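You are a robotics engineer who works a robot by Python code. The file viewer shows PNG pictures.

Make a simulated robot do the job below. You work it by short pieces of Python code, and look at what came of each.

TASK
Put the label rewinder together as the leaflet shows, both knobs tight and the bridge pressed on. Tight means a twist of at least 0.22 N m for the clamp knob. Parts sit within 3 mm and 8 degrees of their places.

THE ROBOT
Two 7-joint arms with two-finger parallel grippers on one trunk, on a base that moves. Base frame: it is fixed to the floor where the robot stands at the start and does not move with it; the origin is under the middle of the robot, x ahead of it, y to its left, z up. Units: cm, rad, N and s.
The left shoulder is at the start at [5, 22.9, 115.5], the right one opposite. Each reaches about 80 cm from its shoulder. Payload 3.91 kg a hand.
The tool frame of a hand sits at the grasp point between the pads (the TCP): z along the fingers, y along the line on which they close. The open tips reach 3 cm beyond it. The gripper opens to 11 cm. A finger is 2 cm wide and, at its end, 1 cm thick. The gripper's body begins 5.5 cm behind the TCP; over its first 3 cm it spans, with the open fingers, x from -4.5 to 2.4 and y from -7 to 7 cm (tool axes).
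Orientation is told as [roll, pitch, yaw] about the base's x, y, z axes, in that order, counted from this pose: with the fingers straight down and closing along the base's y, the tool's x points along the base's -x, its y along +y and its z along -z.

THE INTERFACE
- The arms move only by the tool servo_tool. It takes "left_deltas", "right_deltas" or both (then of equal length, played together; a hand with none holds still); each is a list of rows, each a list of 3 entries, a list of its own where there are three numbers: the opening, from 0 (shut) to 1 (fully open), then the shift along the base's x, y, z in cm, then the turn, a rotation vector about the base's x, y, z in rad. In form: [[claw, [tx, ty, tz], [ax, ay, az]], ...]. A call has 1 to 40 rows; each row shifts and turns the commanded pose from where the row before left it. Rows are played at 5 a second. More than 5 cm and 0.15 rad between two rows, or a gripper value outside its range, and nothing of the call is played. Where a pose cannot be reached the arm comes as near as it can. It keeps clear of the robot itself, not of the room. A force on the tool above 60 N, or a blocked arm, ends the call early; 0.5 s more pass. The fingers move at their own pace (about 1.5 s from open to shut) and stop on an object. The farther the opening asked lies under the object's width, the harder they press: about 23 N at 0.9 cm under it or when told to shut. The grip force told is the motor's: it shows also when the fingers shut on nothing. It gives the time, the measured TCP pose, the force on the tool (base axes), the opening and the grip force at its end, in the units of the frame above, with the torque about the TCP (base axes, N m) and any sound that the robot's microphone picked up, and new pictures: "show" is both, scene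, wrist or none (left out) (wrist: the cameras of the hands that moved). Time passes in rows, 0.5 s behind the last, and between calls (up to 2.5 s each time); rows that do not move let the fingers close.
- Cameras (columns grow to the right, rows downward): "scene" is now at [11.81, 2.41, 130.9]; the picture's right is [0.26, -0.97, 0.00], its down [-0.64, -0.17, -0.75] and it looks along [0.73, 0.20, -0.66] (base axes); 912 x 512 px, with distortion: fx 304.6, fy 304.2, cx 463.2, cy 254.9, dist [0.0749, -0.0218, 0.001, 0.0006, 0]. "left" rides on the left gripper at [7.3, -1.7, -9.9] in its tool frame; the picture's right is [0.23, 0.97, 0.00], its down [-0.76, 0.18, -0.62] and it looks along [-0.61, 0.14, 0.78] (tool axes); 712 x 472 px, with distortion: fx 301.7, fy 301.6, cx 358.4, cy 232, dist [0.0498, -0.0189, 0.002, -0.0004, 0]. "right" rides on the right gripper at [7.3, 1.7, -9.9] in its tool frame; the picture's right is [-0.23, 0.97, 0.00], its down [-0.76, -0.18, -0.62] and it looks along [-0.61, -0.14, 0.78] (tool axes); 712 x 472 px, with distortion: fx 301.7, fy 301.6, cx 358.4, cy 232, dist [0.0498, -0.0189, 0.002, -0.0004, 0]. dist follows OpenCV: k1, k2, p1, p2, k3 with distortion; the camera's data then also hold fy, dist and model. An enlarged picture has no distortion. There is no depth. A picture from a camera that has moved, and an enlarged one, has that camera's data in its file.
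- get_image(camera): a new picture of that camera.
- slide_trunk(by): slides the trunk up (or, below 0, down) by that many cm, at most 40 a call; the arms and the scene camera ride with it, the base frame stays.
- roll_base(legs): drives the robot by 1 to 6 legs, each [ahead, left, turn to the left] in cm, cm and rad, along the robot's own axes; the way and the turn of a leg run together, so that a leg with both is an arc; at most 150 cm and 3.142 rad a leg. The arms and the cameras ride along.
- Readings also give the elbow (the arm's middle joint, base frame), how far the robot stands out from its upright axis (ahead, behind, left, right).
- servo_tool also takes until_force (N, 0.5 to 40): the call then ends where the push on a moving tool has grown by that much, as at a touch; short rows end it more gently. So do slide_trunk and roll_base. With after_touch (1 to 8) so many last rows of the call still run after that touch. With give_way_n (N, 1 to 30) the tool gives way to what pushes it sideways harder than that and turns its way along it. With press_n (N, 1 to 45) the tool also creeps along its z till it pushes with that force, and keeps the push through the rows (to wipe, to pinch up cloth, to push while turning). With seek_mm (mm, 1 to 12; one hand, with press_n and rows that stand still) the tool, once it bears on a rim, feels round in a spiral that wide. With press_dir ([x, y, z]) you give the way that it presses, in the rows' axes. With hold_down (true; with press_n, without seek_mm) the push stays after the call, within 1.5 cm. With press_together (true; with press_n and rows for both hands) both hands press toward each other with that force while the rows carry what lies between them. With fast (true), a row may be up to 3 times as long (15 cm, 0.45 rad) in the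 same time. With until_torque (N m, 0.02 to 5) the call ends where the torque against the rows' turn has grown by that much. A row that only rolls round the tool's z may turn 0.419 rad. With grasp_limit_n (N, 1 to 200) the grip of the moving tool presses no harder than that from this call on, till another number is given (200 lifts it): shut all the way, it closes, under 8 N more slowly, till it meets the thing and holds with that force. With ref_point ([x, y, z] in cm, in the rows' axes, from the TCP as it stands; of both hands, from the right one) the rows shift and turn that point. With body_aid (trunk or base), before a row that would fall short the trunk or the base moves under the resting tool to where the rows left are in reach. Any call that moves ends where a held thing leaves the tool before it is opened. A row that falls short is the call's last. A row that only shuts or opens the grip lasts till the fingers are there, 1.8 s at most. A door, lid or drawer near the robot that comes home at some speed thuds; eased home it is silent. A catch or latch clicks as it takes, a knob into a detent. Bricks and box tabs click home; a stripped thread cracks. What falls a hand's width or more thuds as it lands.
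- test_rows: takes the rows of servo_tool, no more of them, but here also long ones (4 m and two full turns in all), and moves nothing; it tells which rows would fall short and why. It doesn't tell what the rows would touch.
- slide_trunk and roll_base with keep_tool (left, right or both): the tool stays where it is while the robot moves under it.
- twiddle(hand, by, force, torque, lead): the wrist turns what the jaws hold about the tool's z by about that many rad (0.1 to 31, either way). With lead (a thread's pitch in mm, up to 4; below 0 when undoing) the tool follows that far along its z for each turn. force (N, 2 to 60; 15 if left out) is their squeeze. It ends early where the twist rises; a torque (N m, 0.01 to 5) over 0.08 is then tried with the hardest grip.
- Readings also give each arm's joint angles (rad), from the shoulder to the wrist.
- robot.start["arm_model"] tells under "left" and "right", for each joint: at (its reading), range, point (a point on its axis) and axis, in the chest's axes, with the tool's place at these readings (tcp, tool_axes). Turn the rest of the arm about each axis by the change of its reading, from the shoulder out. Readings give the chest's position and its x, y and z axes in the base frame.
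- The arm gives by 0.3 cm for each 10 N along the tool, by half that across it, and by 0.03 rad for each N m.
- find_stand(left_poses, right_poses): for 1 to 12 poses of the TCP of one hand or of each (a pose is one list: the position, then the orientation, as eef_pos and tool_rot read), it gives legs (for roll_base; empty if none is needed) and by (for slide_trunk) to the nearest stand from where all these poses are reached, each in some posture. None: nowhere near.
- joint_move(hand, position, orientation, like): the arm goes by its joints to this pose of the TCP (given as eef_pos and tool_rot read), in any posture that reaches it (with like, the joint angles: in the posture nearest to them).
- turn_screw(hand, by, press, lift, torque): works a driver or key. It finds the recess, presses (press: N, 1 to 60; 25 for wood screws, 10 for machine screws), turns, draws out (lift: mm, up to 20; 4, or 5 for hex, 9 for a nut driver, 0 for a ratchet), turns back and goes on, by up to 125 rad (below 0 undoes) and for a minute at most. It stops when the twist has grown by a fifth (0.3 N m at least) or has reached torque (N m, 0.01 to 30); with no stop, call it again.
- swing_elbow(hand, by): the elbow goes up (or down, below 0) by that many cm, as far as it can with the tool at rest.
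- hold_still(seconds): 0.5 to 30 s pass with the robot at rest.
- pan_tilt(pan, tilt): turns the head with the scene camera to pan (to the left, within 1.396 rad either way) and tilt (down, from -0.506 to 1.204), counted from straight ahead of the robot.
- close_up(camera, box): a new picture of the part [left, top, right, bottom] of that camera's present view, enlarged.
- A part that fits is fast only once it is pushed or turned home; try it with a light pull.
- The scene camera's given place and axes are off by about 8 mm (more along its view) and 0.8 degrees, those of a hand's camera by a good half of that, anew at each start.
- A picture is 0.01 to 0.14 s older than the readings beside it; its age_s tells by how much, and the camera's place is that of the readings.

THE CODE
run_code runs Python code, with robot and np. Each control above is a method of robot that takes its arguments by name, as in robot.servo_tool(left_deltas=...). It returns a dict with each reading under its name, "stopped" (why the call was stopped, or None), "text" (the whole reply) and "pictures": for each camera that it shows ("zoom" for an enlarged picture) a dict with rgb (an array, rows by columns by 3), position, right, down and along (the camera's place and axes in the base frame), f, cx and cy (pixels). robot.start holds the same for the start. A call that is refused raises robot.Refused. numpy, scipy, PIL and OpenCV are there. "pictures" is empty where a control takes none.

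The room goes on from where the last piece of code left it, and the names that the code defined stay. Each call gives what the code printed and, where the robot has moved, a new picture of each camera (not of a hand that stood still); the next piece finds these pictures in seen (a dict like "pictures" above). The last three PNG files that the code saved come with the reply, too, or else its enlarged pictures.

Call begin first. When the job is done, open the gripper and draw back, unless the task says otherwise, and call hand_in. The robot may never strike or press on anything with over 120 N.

Request:
begin()

```text
The code runs in /workdir/runs/start0.
time_s: 0.0
left_eef_pos: [39.14, 21.38, 120.95]
left_tool_rot: [-0.002, 0.0, 0.001]
left_wrist_force: [-0.2, -0.1, 0.6]
left_ft_torque: [-0.03, 0.01, 0.01]
left_opening: 11.0
left_grip_force: 0.1
left_joint angles: [2.058, 0.815, -1.389, 1.758, 2.039, -2.011, 1.082]
left_elbow: [25.17, 44.28, 126.43]
right_eef_pos: [32.73, -13.16, 122.0]
right_tool_rot: [0.002, 0.001, 0.0]
right_wrist_force: [0.2, -0.3, 0.8]
right_ft_torque: [0.04, 0.01, -0.02]
right_opening: 10.99
right_grip_force: 0.0
right_joint angles: [2.004, 0.623, -1.192, 1.894, -0.983, 2.011, -1.665]
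right_elbow: [28.53, -39.76, 127.12]
trunk travel left (down, up): [-37.5, 12.8]
robot x, y, heading: [0.02, -0.11, -0.004]
stands out: [43.7, 29.5, 50.8, 46.2]
chest position: [0.01, -0.02, 115.51]
chest axes: [[1.0, 0.0, 0.0], [0.0, 1.0, 0.0], [0.0, 0.0, 1.0]]
head pan, tilt: [0.265, 0.719]
at 0 s; pictures: scene, right, left
```

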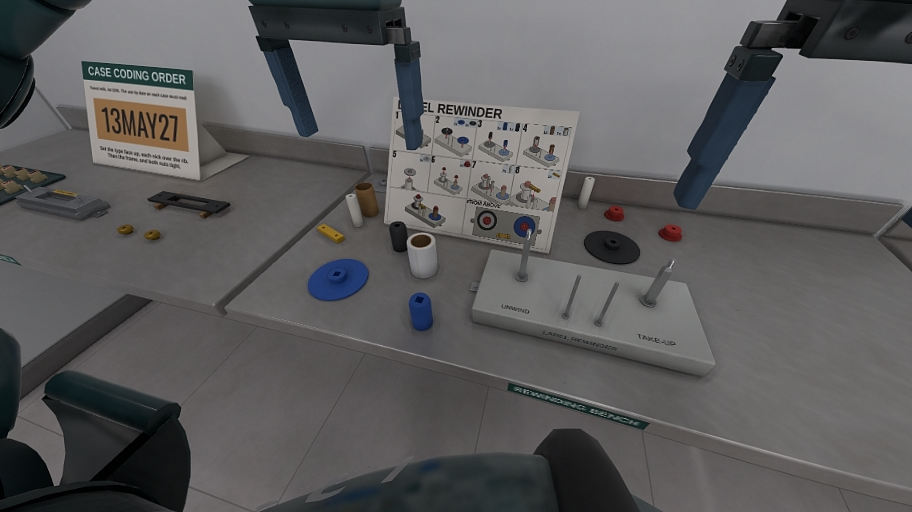

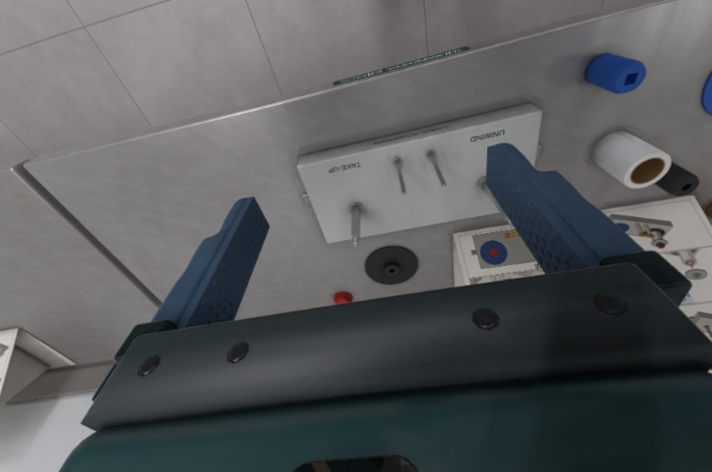

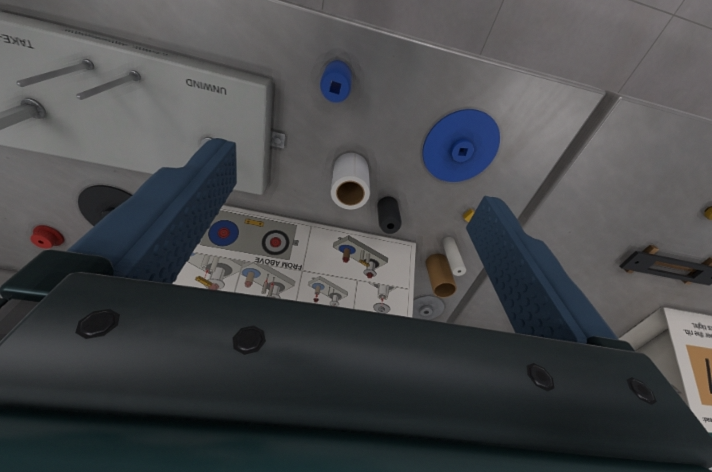

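```python
print(robot.start.keys())
print(robot.start['arm_model'])
r=robot.close_up(camera='scene',box=[380,90,590,260])
print({k:(v if k!='rgb' else v.shape) for k,v in r['pictures']['zoom'].items()})
r=robot.close_up(camera='scene',box=[290,160,490,340])
r=robot.close_up(camera='scene',box=[460,160,730,390])
```

```text
dict_keys(['stopped', 'text', 'time_s', 'left_eef_pos', 'left_tool_rot', 'left_wrist_force', 'left_ft_torque', 'left_opening', 'left_grip_force', 'left_joint angles', 'left_elbow', 'right_eef_pos', 'right_tool_rot', 'right_wrist_force', 'right_ft_torque', 'right_opening', 'right_grip_force', 'right_joint angles', 'right_elbow', 'trunk travel left (down, up)', 'robot x, y, heading', 'stands out', 'chest position', 'chest axes', 'head pan, tilt', 'pictures', 'arm_model'])
{'left': {'at': [2.05792, 0.81594, -1.38963, 1.75824, 2.03802, -2.0101, 1.08193], 'range': [[-1.15192, 2.96706], [-0.40143, 2.56563], [-2.56563, 2.56563], [0.03491, 2.51327], [-2.86234, 2.86234], [-2.00713, 2.00713], [-3.00197, 3.00197]], 'point': [[5.0, 16.46, 0.0], [5.0, 22.9, 0.0], [10.63, 29.67, 2.98], [24.87, 44.13, 10.93], [30.35, 37.65, 15.84], [39.05, 21.37, 24.53], [39.05, 21.37, 19.03]], 'axis': [[0.0, -1.0, 0.0], [-0.4681, 0.0, 0.8837], [-0.6055, -0.7284, -0.3207], [0.5764, -0.1235, -0.8078], [-0.4263, 0.7979, -0.4262], [-0.8821, -0.4712, 0.0003], [-0.0003, 0.001, 1.0]], 'slides': [False, False, False, False, False, False, False], 'tcp': [39.06, 21.36, 5.53], 'tool_axes': [[-1.0, -0.0017, -0.0003], [-0.0017, 1.0, -0.001], [0.0003, -0.001, -1.0]]}, 'right': {'at': [2.00399, 0.62361, -1.19206, 1.89403, -0.98262, 2.00992, -1.66522], 'range': [[-1.15192, 2.96706], [-0.40143, 2.56563], [-2.56563, 2.56563], [0.03491, 2.51327], [-2.86234, 2.86234], [-2.00713, 2.00713], [-3.00197, 3.00197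]], 'point': [[5.0, -16.46, 0.0], [5.0, -22.9, 0.0], [11.85, -28.33, 3.17], [28.51, -39.49, 11.69], [30.95, -31.48, 16.79], [32.7, -13.1, 25.48], [32.7, -13.1, 19.98]], 'axis': [[0.0, -1.0, 0.0], [0.4198, 0.0, -0.9076], [0.7368, -0.584, 0.3408], [-0.5861, -0.3002, 0.7526], [0.0857, 0.9007, 0.426], [-0.9955, 0.0948, -0.0001], [0.0002, 0.0009, -1.0]], 'slides': [False, False, False, False, False, False, False], 'tcp': [32.7, -13.09, 6.48], 'tool_axes': [[-1.0, 0.0004, -0.0002], [0.0004, 1.0, 0.0009], [0.0002, 0.0009, -1.0]]}}
{'position': array([ 11.81,   2.41, 130.9 ]), 'right': array([ 0.2618, -0.9651,  0.    ]), 'down': array([-0.6356, -0.1724, -0.7525]), 'along': array([ 0.7262,  0.197 , -0.6586]), 'f': 935.7, 'cx': 390.7, 'cy': 498.0, 'age_s': 0.036, 'rgb': (514, 912, 3)}
at 0 s; pictures: 002_zoom.png, 003_zoom.png, 004_zoom.png
```

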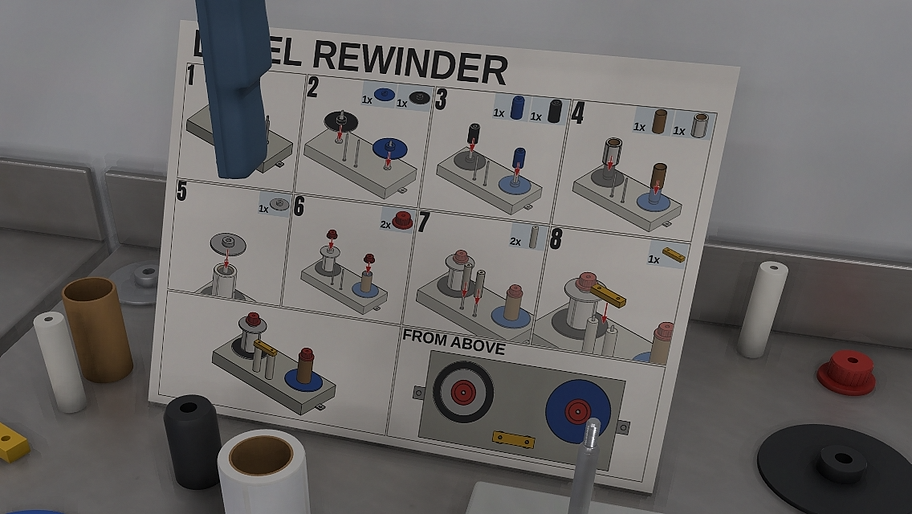

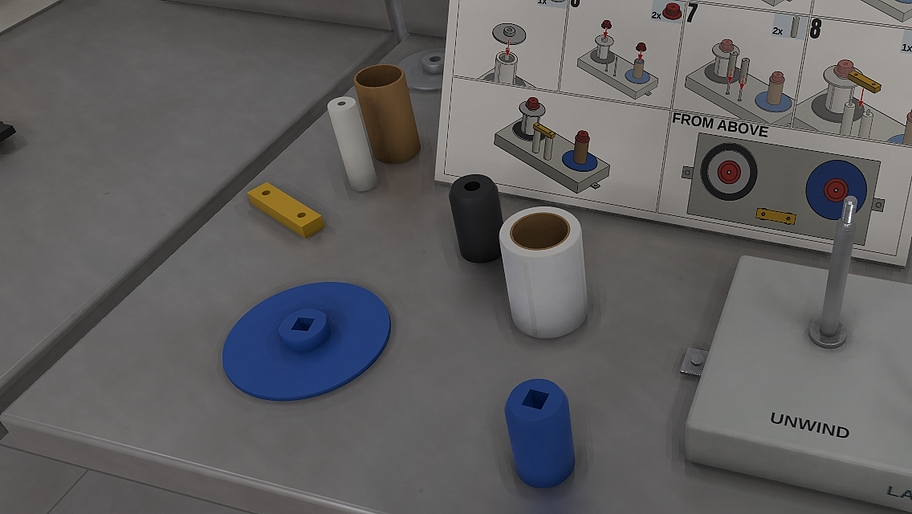

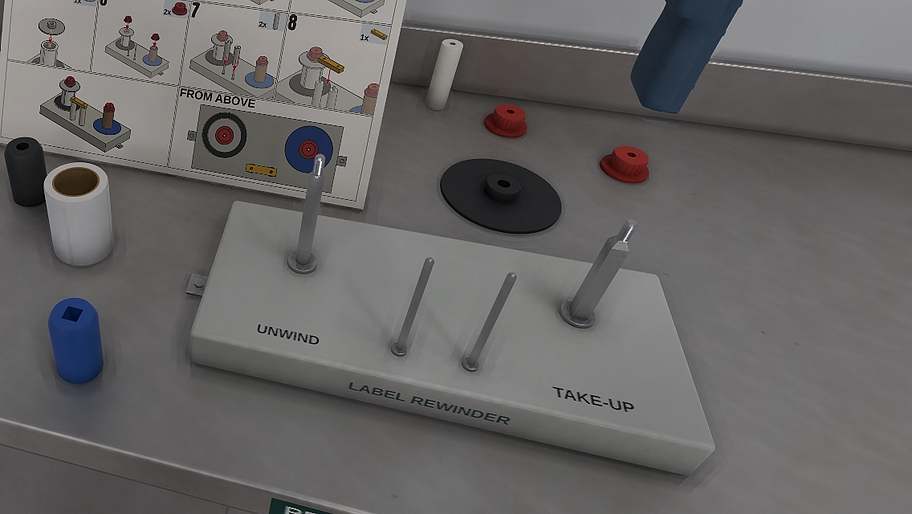

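```python
import cv2, numpy as np
from PIL import Image
from scipy.spatial.transform import Rotation as Rot
r=robot.servo_tool(left_deltas=[[1,[-1,3,0],[0,0,0]]]*4, show='scene')
print(r['text'])
def zoom(cam,box):
    return robot.close_up(camera=cam,box=box)['pictures']['zoom']
z=zoom('scene',[385,95,485,165]); z=zoom('scene',[470,105,580,185]); z=zoom('scene',[380,145,490,235])
```

```text
time_s: 1.3
left_eef_pos: [34.89, 33.37, 120.93]
left_tool_rot: [-0.003, 0.0, 0.0]
left_wrist_force: [-0.7, 0.5, -0.2]
left_ft_torque: [-0.01, -0.02, -0.01]
left_opening: 11.0
left_grip_force: 0.1
left_joint angles: [2.47, 1.155, -1.833, 1.84, 2.087, -2.011, 0.756]
left_elbow: [14.28, 50.36, 126.19]
right_eef_pos: [32.76, -13.18, 121.97]
right_tool_rot: [0.002, 0.001, -0.002]
right_wrist_force: [-1.2, 0.0, 0.3]
right_ft_torque: [0.01, 0.0, 0.01]
right_opening: 10.99
right_grip_force: 0.0
right_joint angles: [2.005, 0.623, -1.192, 1.892, -0.981, 2.012, -1.665]
right_elbow: [28.51, -39.42, 127.05]
left joints allow a turn about the tool's z of: [3.665, -2.269]
trunk travel left (down, up): [-37.5, 12.8]
robot x, y, heading: [0.02, -0.11, -0.004]
stands out: [39.8, 29.5, 57.1, 46.2]
chest position: [-0.04, -0.03, 115.42]
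chest axes: [[1.0, 0.0, -0.0002], [0.0, 1.0, 0.0001], [0.0002, -0.0001, 1.0]]
head pan, tilt: [0.265, 0.719]
at 1 s; pictures: scene, left, 006_zoom.png, 007_zoom.png, 008_zoom.png
```

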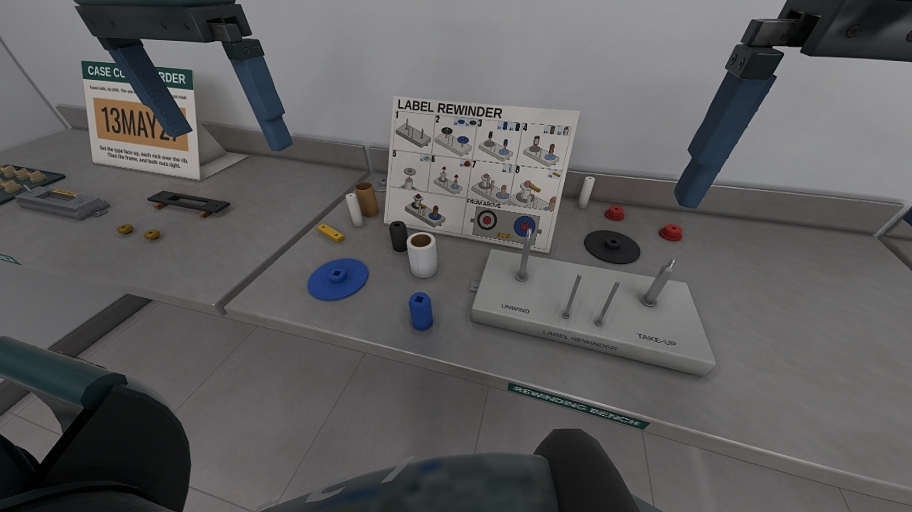

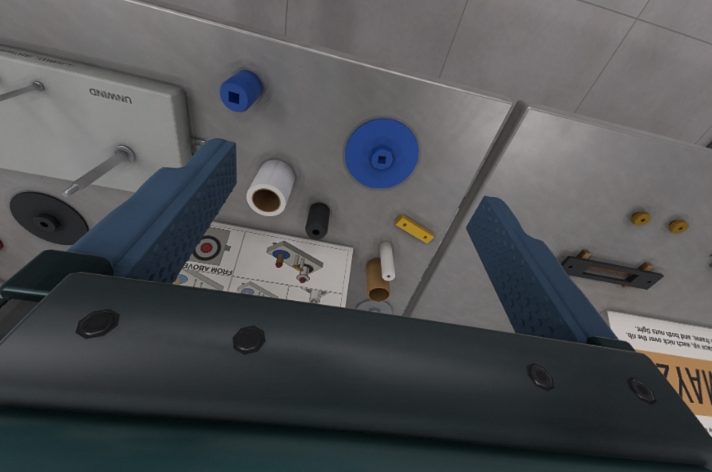

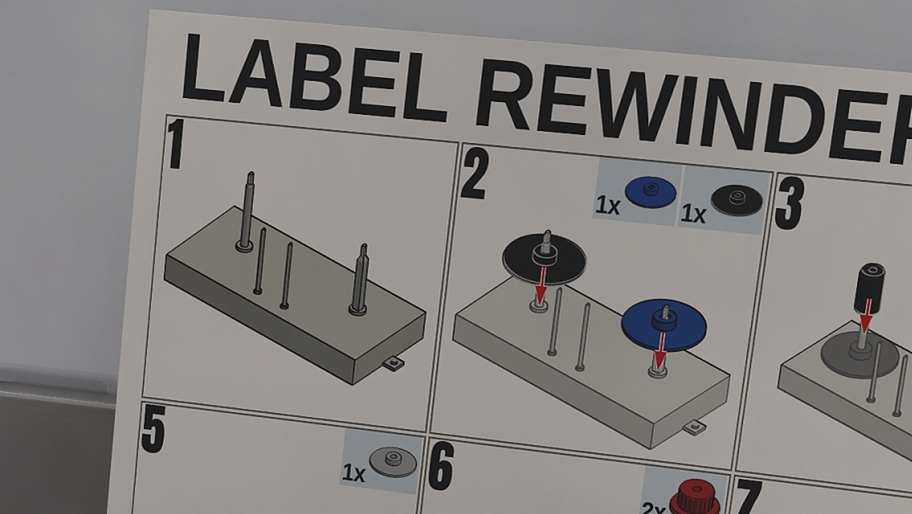

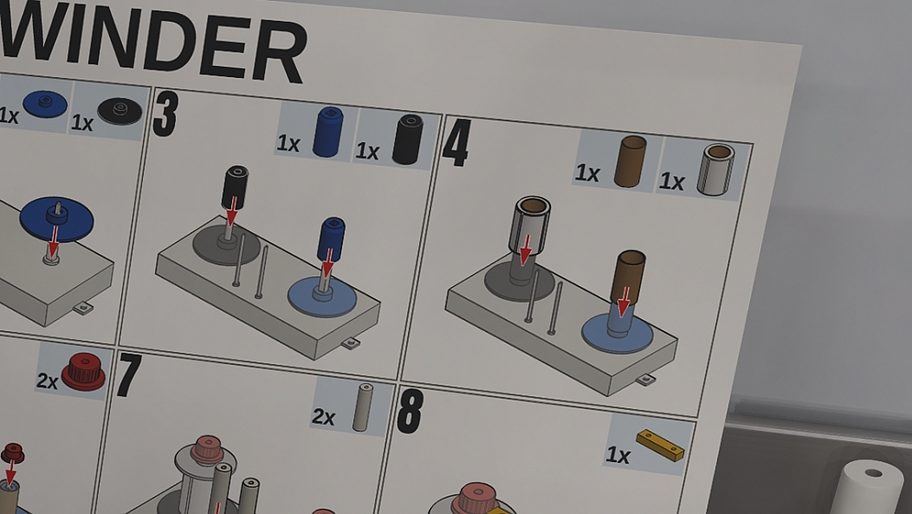

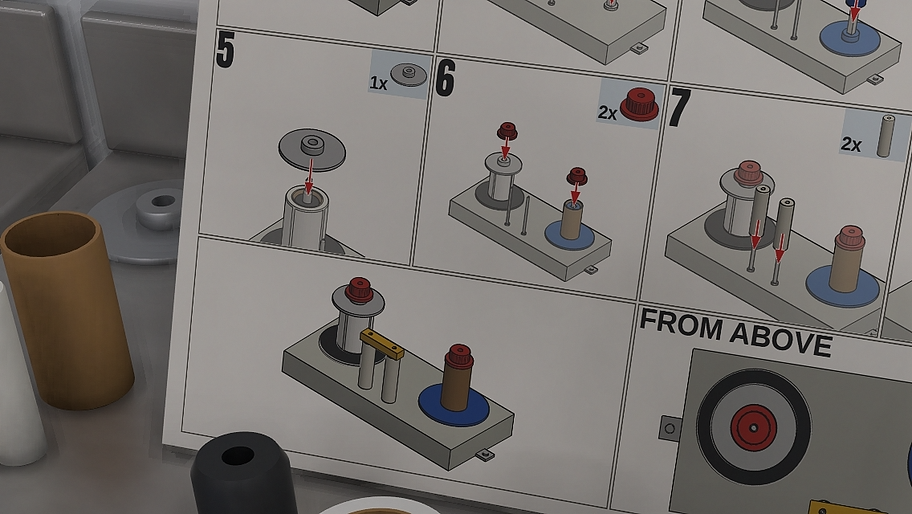

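```python
z=zoom('scene',[460,150,570,250]); z=zoom('scene',[570,165,700,275]); z=zoom('scene',[500,215,700,340])
```

```text
at 1 s; pictures: 010_zoom.png, 011_zoom.png, 012_zoom.png
```

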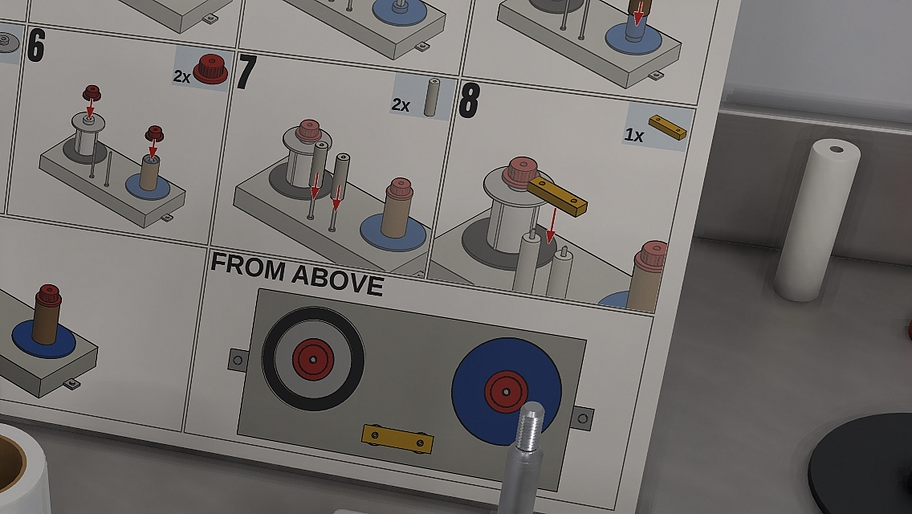

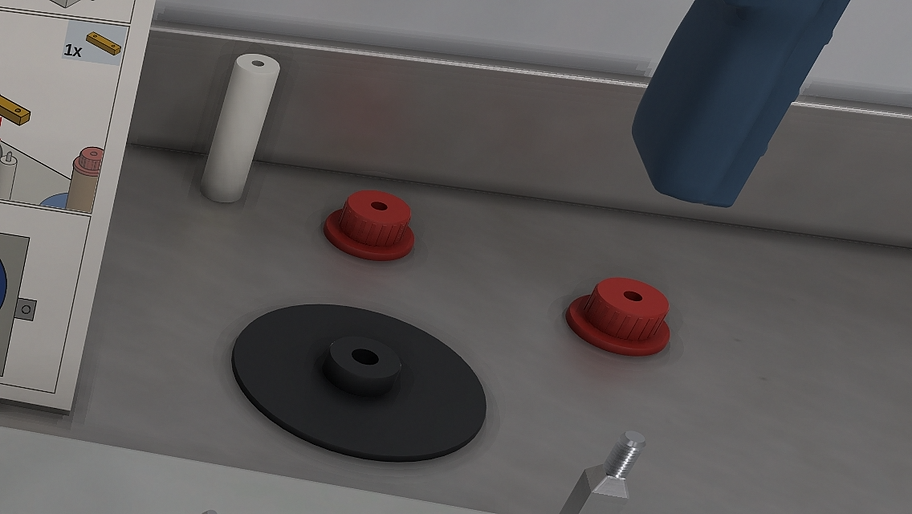

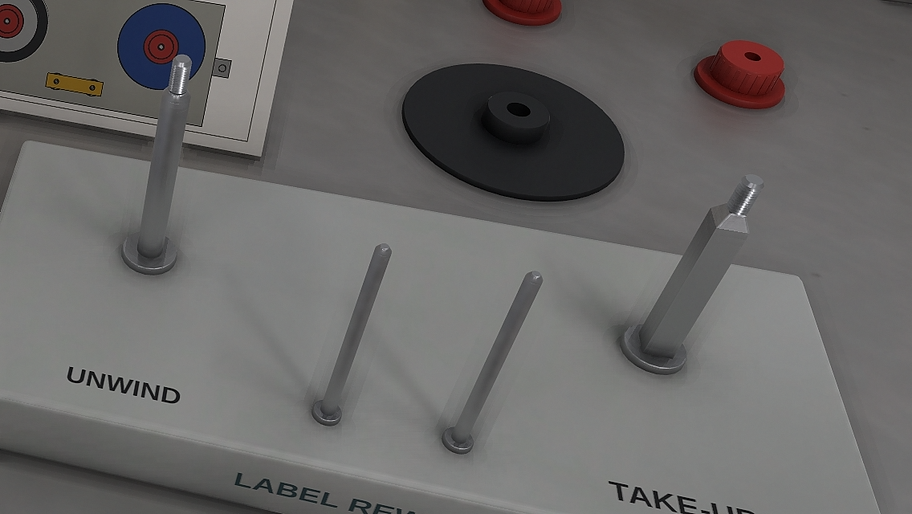

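```python
for k,p in seen.items(): print(k,{a:(b if a!='rgb' else b.shape) for a,b in p.items()})
P0=robot.start['pictures']
def ray(p,u,v):
    fx=p['f']; fy=p.get('fy',fx)
    d=p.get('dist',None)
    if d is not None and np.any(d):
        K=np.array([[fx,0,p['cx']],[0,fy,p['cy']],[0,0,1.]])
        x,y=cv2.undistortPointsIter(np.array([[[u,v]]],float),K,np.array(d,float),None,None,(3,50,1e-9))[0,0]
    else:
        x,y=(u-p['cx'])/fx,(v-p['cy'])/fy
    w=np.array(p['right'])*x+np.array(p['down'])*y+np.array(p['along'])
    return np.array(p['position'],float),w/np.linalg.norm(w)
def onz(p,u,v,z):
    o,w=ray(p,u,v); return o+w*(z-o[2])/w[2]
def tri(obs):
    A=np.zeros((3,3));b=np.zeros(3);R=[]
    for p,u,v in obs:
        o,w=ray(p,u,v);M=np.eye(3)-np.outer(w,w);A+=M;b+=M@o;R.append((o,M))
    X=np.linalg.solve(A,b)
    return X,[round(float(np.linalg.norm(M@(X-o))),2) for o,M in R]
def proj(p,X):
    X=np.atleast_2d(np.array(X,float))-np.array(p['position'])
    c=np.stack([X@np.array(p['right']),X@np.array(p['down']),X@np.array(p['along'])],1)
    x=c[:,0]/c[:,2];y=c[:,1]/c[:,2]
    d=p.get('dist',None)
    if d is not None and np.any(d):
        k1,k2,p1,p2,k3=d; r2=x*x+y*y; g=1+k1*r2+k2*r2*r2+k3*r2**3
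        x,y=x*g+2*p1*x*y+p2*(r2+2*x*x), y*g+p1*(r2+2*y*y)+2*p2*x*y
    return np.stack([x*p['f']+p['cx'],y*p.get('fy',p['f'])+p['cy']],1)
np.set_printoptions(precision=3,suppress=True,linewidth=160)
S=P0['scene'];L0=P0['left'];R0=P0['right'];L1=seen['left']
print('blue disc hole',tri([(S,338.5,272.5),(L0,462.5,152),(L1,382,159.5)]))
print('blue sleeve hole',tri([(S,420,298.5),(L0,335.5,87.5),(L1,233.5,97.5),(R0,631,78.5)]))
print('roll top',tri([(S,421.5,240),(L0,349.5,193.5),(L1,265.5,201),(R0,648,171)]))
print('black sleeve top',tri([(S,397.5,225),(L0,390.5,227.5),(L1,316,232.5),(R0,687,187)]))
print('black disc',tri([(S,613,241.5),(L1,43,225),(R0,392.5,270)]))
print('unw tip',tri([(S,529.5,229.5),(L1,66,193)]))
print('takeup tip',tri([(S,672,261),(R0,355.5,245)]))
print('takeup base',tri([(S,648,301),(R0,356,208)]))
print('bridge',tri([(S,330.5,232),(L1,414,229)]))
print('grey disc',tri([(S,382,180),(L0,429,311)]))
```

```text
scene {'position': array([ 11.83,   2.39, 130.79]), 'right': array([ 2.618e-01, -9.651e-01, -2.000e-04]), 'down': array([-0.6358, -0.1723, -0.7524]), 'along': array([ 0.7261,  0.1971, -0.6587]), 'f': 304.6, 'cx': 463.2, 'cy': 254.9, 'fy': 304.2, 'dist': array([ 0.0749, -0.0218,  0.001 ,  0.0006,  0.    ]), 'model': 'radial', 'age_s': 0.036, 'rgb': (512, 912, 3)}
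right {'position': array([ 25.32, -11.36, 131.81]), 'right': array([0.2282, 0.9736, 0.003 ]), 'down': array([ 0.7616, -0.1804,  0.6225]), 'along': array([ 0.6065, -0.1398, -0.7826]), 'f': 301.7, 'cx': 358.4, 'cy': 232.0, 'fy': 301.6, 'dist': array([ 0.0498, -0.0189,  0.002 , -0.0004,  0.    ]), 'model': 'radial', 'age_s': 0.038, 'rgb': (472, 712, 3)}
left {'position': array([ 27.73,  31.7 , 130.7 ]), 'right': array([-0.2273,  0.9739, -0.0019]), 'down': array([0.7622, 0.179 , 0.6222]), 'along': array([ 0.6062,  0.14  , -0.7829]), 'f': 301.7, 'cx': 358.4, 'cy': 232.0, 'fy': 301.6, 'dist': array([ 0.0498, -0.0189,  0.002 , -0.0004,  0.    ]), 'model': 'radial', 'age_s': 0.027, 'rgb': (472, 712, 3)}
blue disc hole (array([47.446, 39.408, 86.789]), [1.25, 0.51, 0.74])
blue sleeve hole (array([41.641, 18.812, 91.277]), [1.08, 0.4, 0.44, 0.36])
roll top (array([54.693, 23.477, 92.911]), [1.07, 0.32, 0.37, 0.5])
black sleeve top (array([60.398, 31.591, 91.163]), [1.14, 0.37, 0.39, 0.6])
black disc (array([ 72.166, -15.008,  87.34 ]), [0.82, 0.36, 0.66])
unw tip (array([ 54.105,   2.703, 100.101]), [0.55, 0.55])
takeup tip (array([ 51.654, -17.769, 100.66 ]), [0.06, 0.06])
takeup base (array([ 51.187, -17.612,  92.35 ]), [0.07, 0.07])
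bridge (array([60.491, 49.547, 85.56 ]), [0.88, 0.88])
grey disc (array([85.087, 48.162, 87.544]), [1.01, 1.01])
at 1 s; pictures: none, as the robot has not moved
```

```python
for n,(u,v) in dict(leafBL=(385,222),leafBR=(550,253),edgeL=(225,313),edgeM=(570,408),edgeR=(900,497),backL=(375,175),backR=(870,235),wroll1=(357,223),core=(369,213),wroll2=(582,206),knob1=(614,216),knob2=(670,236),baseFL=(472,321),baseFR=(703,375)).items():
    print(n,onz(S,u,v,85.5))
r=robot.pan_tilt(pan=0.0,tilt=1.15)
print(r['text'])
```

```text
leafBL [69.015 38.735 85.5  ]
leafBR [67.657 -2.811 85.5  ]
edgeL [35.279 53.33  85.5  ]
edgeM [34.071 -7.193 85.5  ]
edgeR [ 34.224 -43.608  85.5  ]
backL [91.914 53.294 85.5  ]
backR [ 93.074 -71.954  85.5  ]
wroll1 [66.722 45.33  85.5  ]
core [71.684 44.643 85.5  ]
wroll2 [89.979 -9.994 85.5  ]
knob1 [ 86.971 -17.765  85.5  ]
knob2 [ 81.255 -29.358  85.5  ]
baseFL [44.761  9.703 85.5  ]
baseFR [ 44.731 -26.271  85.5  ]
time_s: 2.6
left_eef_pos: [34.91, 33.33, 120.95]
left_tool_rot: [0.0, 0.0, 0.001]
left_wrist_force: [0.3, 0.0, -0.5]
left_ft_torque: [0.01, 0.02, -0.02]
left_opening: 11.0
left_grip_force: 0.0
left_joint angles: [2.468, 1.152, -1.831, 1.838, 2.087, -2.011, 0.757]
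left_elbow: [14.38, 50.37, 126.48]
right_eef_pos: [32.73, -13.15, 121.99]
right_tool_rot: [0.0, 0.001, 0.0]
right_wrist_force: [0.0, 0.1, -0.5]
right_ft_torque: [0.0, 0.01, 0.02]
right_opening: 10.99
right_grip_force: 0.1
right_joint angles: [2.005, 0.623, -1.192, 1.892, -0.981, 2.012, -1.665]
right_elbow: [28.51, -39.42, 127.05]
trunk travel left (down, up): [-37.5, 12.8]
robot x, y, heading: [0.02, -0.11, -0.004]
stands out: [39.8, 29.5, 57.0, 46.2]
chest position: [-0.06, -0.02, 115.43]
chest axes: [[1.0, 0.0, 0.0], [0.0, 1.0, 0.0], [0.0, 0.0, 1.0]]
head pan, tilt: [0.0, 1.15]
at 3 s; pictures: scene
```

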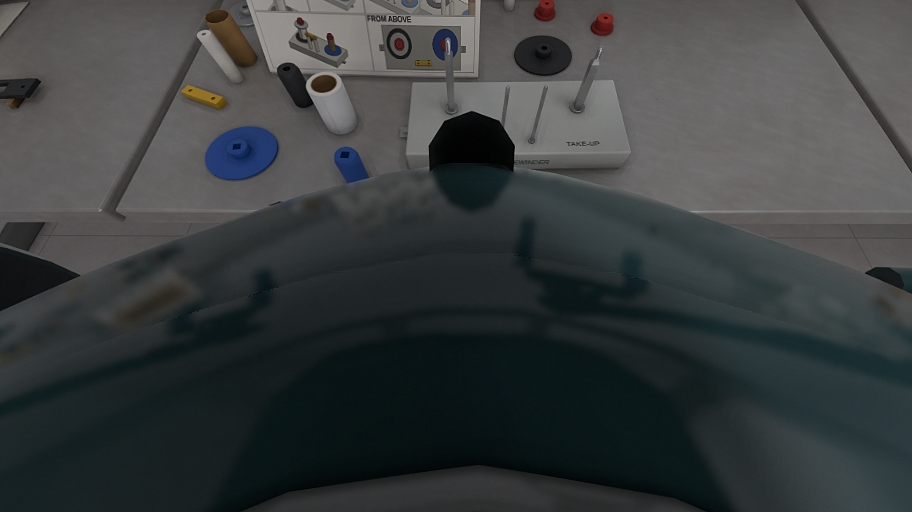

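```python
R00=np.diag([-1.,1,-1])
def Rt(rpy): return Rot.from_euler('xyz',rpy).as_matrix()@R00
def rpy_of(R): return Rot.from_matrix(R@R00.T).as_euler('xyz')
ST={'r':None}
GR={'left':1.0,'right':1.0}
def upd(r):
    if 'left_eef_pos' in r: ST['r']=r
    return r
def pose(h):
    r=ST['r']; return np.array(r[h+'_eef_pos'],float),Rt(r[h+'_tool_rot'])
def brief(r,h=None):
    hs=[h] if h else ['left','right']
    for h in hs:
        print(h,'pos',r[h+'_eef_pos'],'rot',r[h+'_tool_rot'],'F',r[h+'_wrist_force'],'T',r[h+'_ft_torque'],'open',r[h+'_opening'],'grip',r[h+'_grip_force'])
    std=('time_s','left_','right_','left joints','right joints','trunk travel','robot x','stands out','chest ','head pan')
    for l in r['text'].split('\n'):
        if not l.startswith(std) and l.strip(): print('  >>',l)
    if r.get('stopped') and str(r['stopped']) not in r['text']: print('  STOP',r['stopped'])
def mkrows(dp,rv,g,step=3.0,astep=0.12,n=None):
    dp=np.array(dp,float);rv=np.array(rv,float)
    if n is None: n=max(1,int(np.ceil(max(np.linalg.norm(dp)/step,np.linalg.norm(rv)/astep))))
    return [[float(g),[float(x) for x in dp/n],[float(x) for x in rv/n]] for i in range(n)]
def rows_to(h,pos,rpy=None,g=None,step=3.0,astep=0.12):
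    p,R=pose(h)
    rv=np.zeros(3) if rpy is None else Rot.from_matrix(Rt(rpy)@R.T).as_rotvec()
    dp=np.zeros(3) if pos is None else np.array(pos,float)-p
    return mkrows(dp,rv,GR[h] if g is None else g,step,astep)
def servo(h,rows,quiet=False,**kw):
    out=None
    for i in range(0,len(rows),40):
        out=upd(robot.servo_tool(**{h+'_deltas':rows[i:i+40]},**kw))
        if out.get('stopped'): break
    GR[h]=rows[-1][0]
    if not quiet or out.get('stopped'): brief(out,h)
    return out
def goto(h,pos,rpy=None,g=None,step=3.0,astep=0.12,quiet=False,**kw):
    return servo(h,rows_to(h,pos,rpy,g,step,astep),quiet=quiet,**kw)
def rel(h,dp,rv=(0,0,0),g=None,step=3.0,astep=0.12,quiet=False,**kw):
    return servo(h,mkrows(dp,rv,GR[h] if g is None else g,step,astep),quiet=quiet,**kw)
def test(h,pos,rpy=None):
    r=robot.test_rows(**{h+'_deltas':rows_to(h,pos,rpy,step=20,astep=0.5)}); print(r['text']); return r
def img(cam): return robot.get_image(camera=cam)['pictures'][cam]
def save(p,name,scale=1):
    a=p['rgb'] if isinstance(p,dict) else p
    if scale!=1: a=cv2.resize(a,None,fx=scale,fy=scale,interpolation=cv2.INTER_CUBIC)
    Image.fromarray(a).save(name)
upd(robot.pan_tilt(pan=0.1,tilt=0.72))
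test('left',[48,22,112],[0,0,0]); test('right',[48,-18,112],[0,0,0])
```

```text
every row is in reach
every row is in reach
at 4 s; pictures: scene
```

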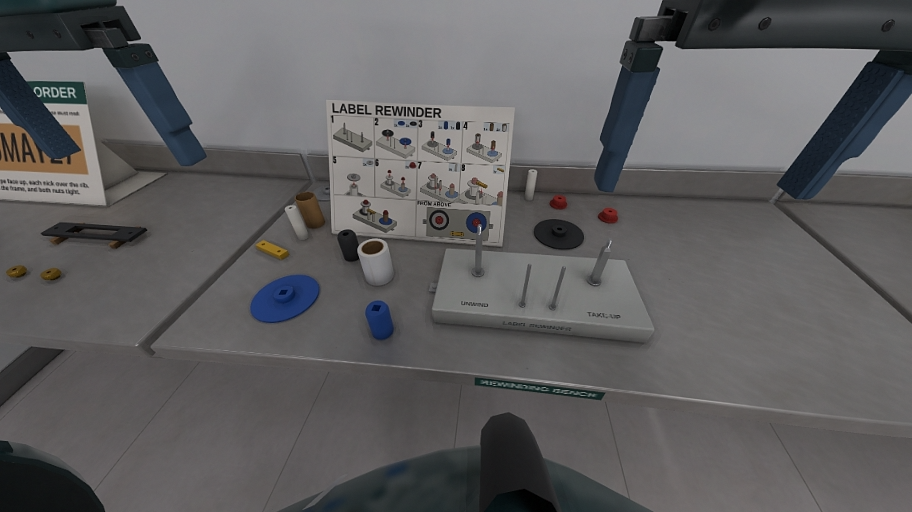

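```python
VIEWS={'left':[],'right':[]}
def grab(h):
    r=upd(robot.hold_still(seconds=0.5))
    full=img(h)
    tiles=[zoom(h,b) for b in ([0,0,356,236],[356,0,712,236],[178,60,534,296])]
    VIEWS[h].append(dict(full=full,tiles=tiles,pose=pose(h),r=r))
    return full
posesL=[([46,24,113],[0,0,0]),([48,14,113],[0,0,0.5]),([50,22,113],[0,0,1.1]),([52,32,113],[0,0,-0.5]),([52,30,113],[0,0,-1.1]),
 ([50,24,113],[0,-0.45,0]),([48,16,113],[0.35,-0.2,0]),([48,30,113],[-0.35,-0.2,0]),([54,24,112],[0,0.15,0])]
for p,o in posesL:
    t=robot.test_rows(left_deltas=rows_to('left',p,o,step=20,astep=.5))
    if 'every row' not in t['text']: print(p,o,t['text']); continue
    goto('left',p,o,quiet=True); grab('left'); print(p,o,pose('left')[0],ST['r']['left_tool_rot'])
m=np.vstack([np.hstack([cv2.resize(VIEWS['left'][min(i*3+j,len(VIEWS['left'])-1)]['full']['rgb'],None,fx=.7,fy=.7,interpolation=cv2.INTER_AREA) for j in range(3)]) for i in range(3)])
save(m,'m.png')
print(VIEWS['left'][0]['tiles'][0]['rgb'].shape,{k:v for k,v in VIEWS['left'][0]['tiles'][0].items() if k!='rgb'},{k:v for k,v in VIEWS['left'][0]['full'].items() if k!='rgb'})
```

```text
[46, 24, 113] [0, 0, 0] [ 46.23  24.01 113.16] [-0.002, 0.0, 0.001]
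[48, 14, 113] [0, 0, 0.5] [ 47.98  13.87 112.9 ] [0.007, 0.002, 0.498]
[50, 22, 113] [0, 0, 1.1] [ 50.07  22.11 113.05] [0.001, 0.0, 1.102]
[52, 32, 113] [0, 0, -0.5] [ 51.84  32.1  113.09] [-0.002, -0.003, -0.501]
[52, 30, 113] [0, 0, -1.1] [ 52.03  30.03 112.87] [-0.001, 0.001, -1.101]
[50, 24, 113] [0, -0.45, 0] [ 50.03  23.94 113.09] [-0.001, -0.453, -0.001]
[48, 16, 113] [0.35, -0.2, 0] [ 48.02  15.96 112.92] [0.349, -0.202, 0.002]
[48, 30, 113] [-0.35, -0.2, 0] [ 48.14  29.99 112.89] [-0.347, -0.203, -0.004]
[54, 24, 112] [0, 0.15, 0] [ 53.96  24.17 112.15] [0.0, 0.157, 0.007]
(475, 712, 3) {'position': array([ 38.84,  22.36, 122.77]), 'right': array([-0.228,  0.974, -0.001]), 'down': array([0.762, 0.179, 0.623]), 'along': array([ 0.607,  0.141, -0.782]), 'f': 617.1, 'cx': 716.1, 'cy': 466.5, 'age_s': 0.03} {'position': array([ 38.84,  22.36, 122.77]), 'right': array([-0.228,  0.974, -0.001]), 'down': array([0.762, 0.179, 0.623]), 'along': array([ 0.607,  0.141, -0.782]), 'f': 301.7, 'cx': 358.4, 'cy': 232.0, 'fy': 301.6, 'dist': array([ 0.05 , -0.019,  0.002, -0.   ,  0.   ]), 'model': 'radial', 'age_s': 0.03}
at 24 s; pictures: scene, left, m.png
```

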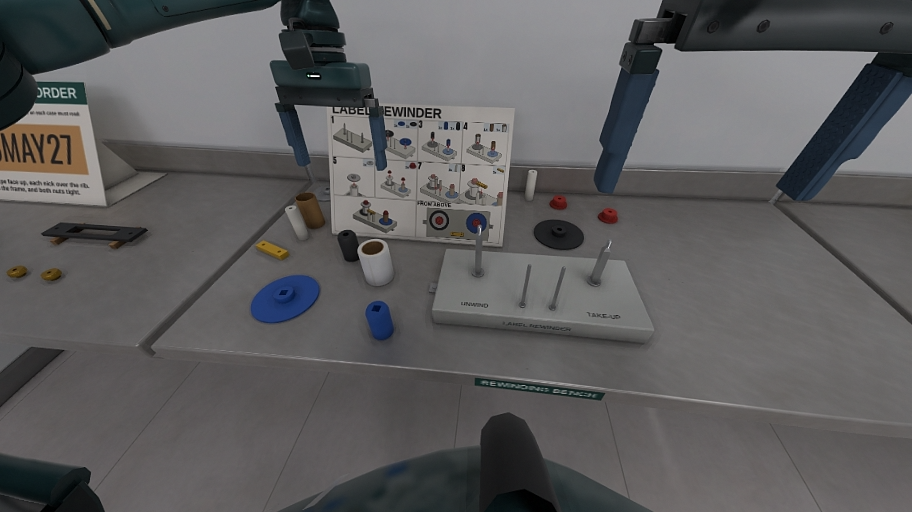

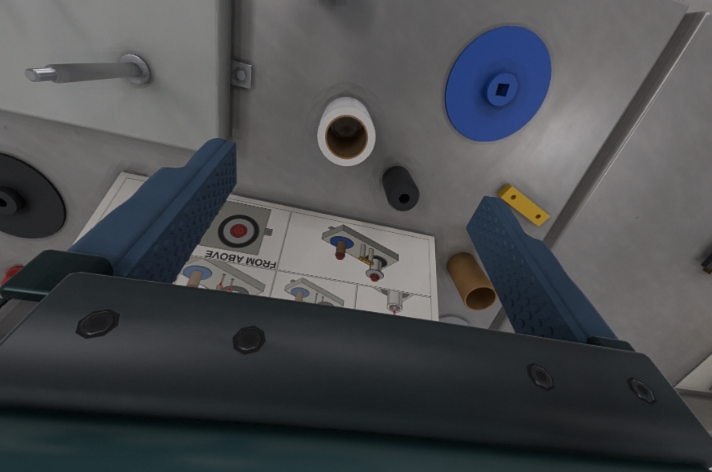

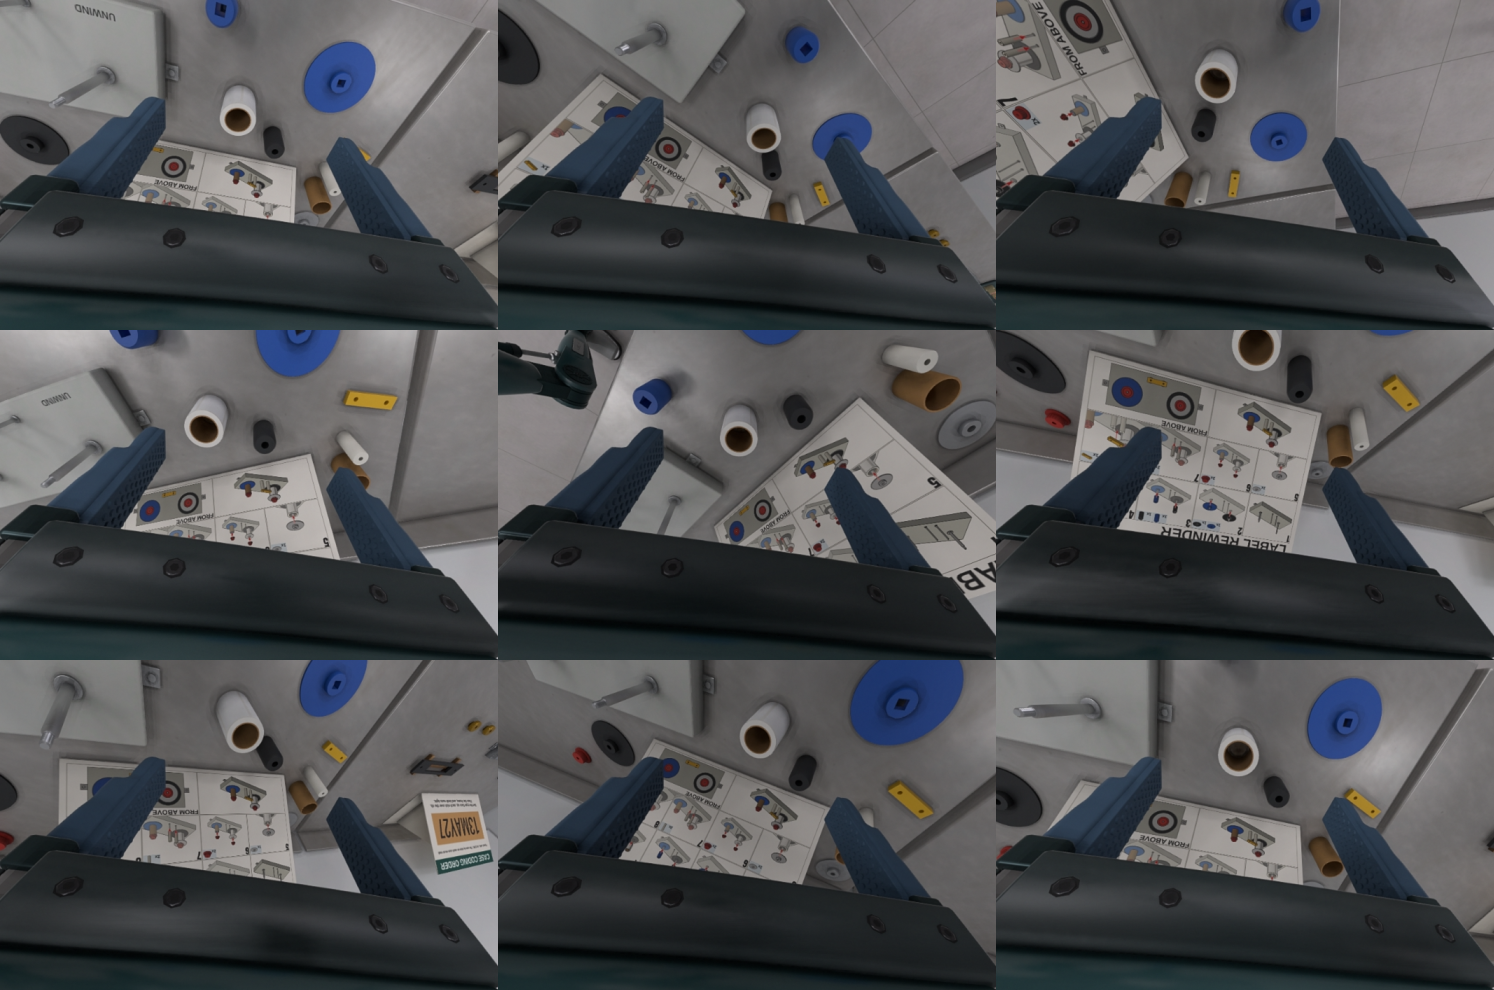

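```python
goto('left',[46,38,114],[0,0,0],quiet=True); grab('left')
posesR=[([46,-14,113],[0,0,0]),([50,-6,113],[0,0,0.5]),([52,-6,113],[0,0,1.1]),([50,2,113],[0,0,-0.5]),([52,6,113],[0,0,-1.0]),
 ([50,0,113],[0,-0.45,0]),([48,-10,113],[0.35,-0.2,0]),([50,6,113],[-0.35,-0.2,0]),([54,0,112],[0,0.15,0]),([56,-18,111],[0,-0.2,0])]
for p,o in posesR:
    t=robot.test_rows(right_deltas=rows_to('right',p,o,step=20,astep=.5))
    if 'every row' not in t['text']: print(p,o,t['text']); continue
    goto('right',p,o,quiet=True); grab('right'); print(p,o,pose('right')[0],ST['r']['right_tool_rot'])
m=np.vstack([np.hstack([cv2.resize(VIEWS['right'][min(i*3+j,len(VIEWS['right'])-1)]['full']['rgb'],None,fx=.7,fy=.7,interpolation=cv2.INTER_AREA) for j in range(3)]) for i in range(3)])
save(m,'m.png')
```

```text
[46, -14, 113] [0, 0, 0] [ 45.92 -14.02 112.79] [0.002, 0.001, 0.0]
[50, -6, 113] [0, 0, 0.5] [ 49.95  -5.88 113.19] [-0.003, -0.003, 0.499]
[52, -6, 113] [0, 0, 1.1] right hand would fall short: row 2 (row 2: joint 7 at its end (1 is at the shoulder); short by 0.7 cm and 0.227 rad; another posture of the arm reaches the last pose; with body_aid the robot looks for a place from which the rows are in reach)
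[50, 2, 113] [0, 0, -0.5] [ 50.21   2.25 113.01] [-0.002, 0.001, -0.497]
[52, 6, 113] [0, 0, -1.0] [ 52.03   5.73 113.  ] [-0.003, 0.0, -1.001]
[50, 0, 113] [0, -0.45, 0] [ 49.88   0.1  113.04] [0.008, -0.454, -0.004]
[48, -10, 113] [0.35, -0.2, 0] [ 48.04  -9.95 112.82] [0.344, -0.203, 0.002]
[50, 6, 113] [-0.35, -0.2, 0] [ 50.13   5.81 113.14] [-0.343, -0.194, -0.002]
[54, 0, 112] [0, 0.15, 0] [ 53.87   0.14 111.86] [0.001, 0.145, -0.004]
[56, -18, 111] [0, -0.2, 0] [ 55.94 -17.98 111.11] [-0.006, -0.196, 0.008]
at 46 s; pictures: scene, right, left, m.png
```

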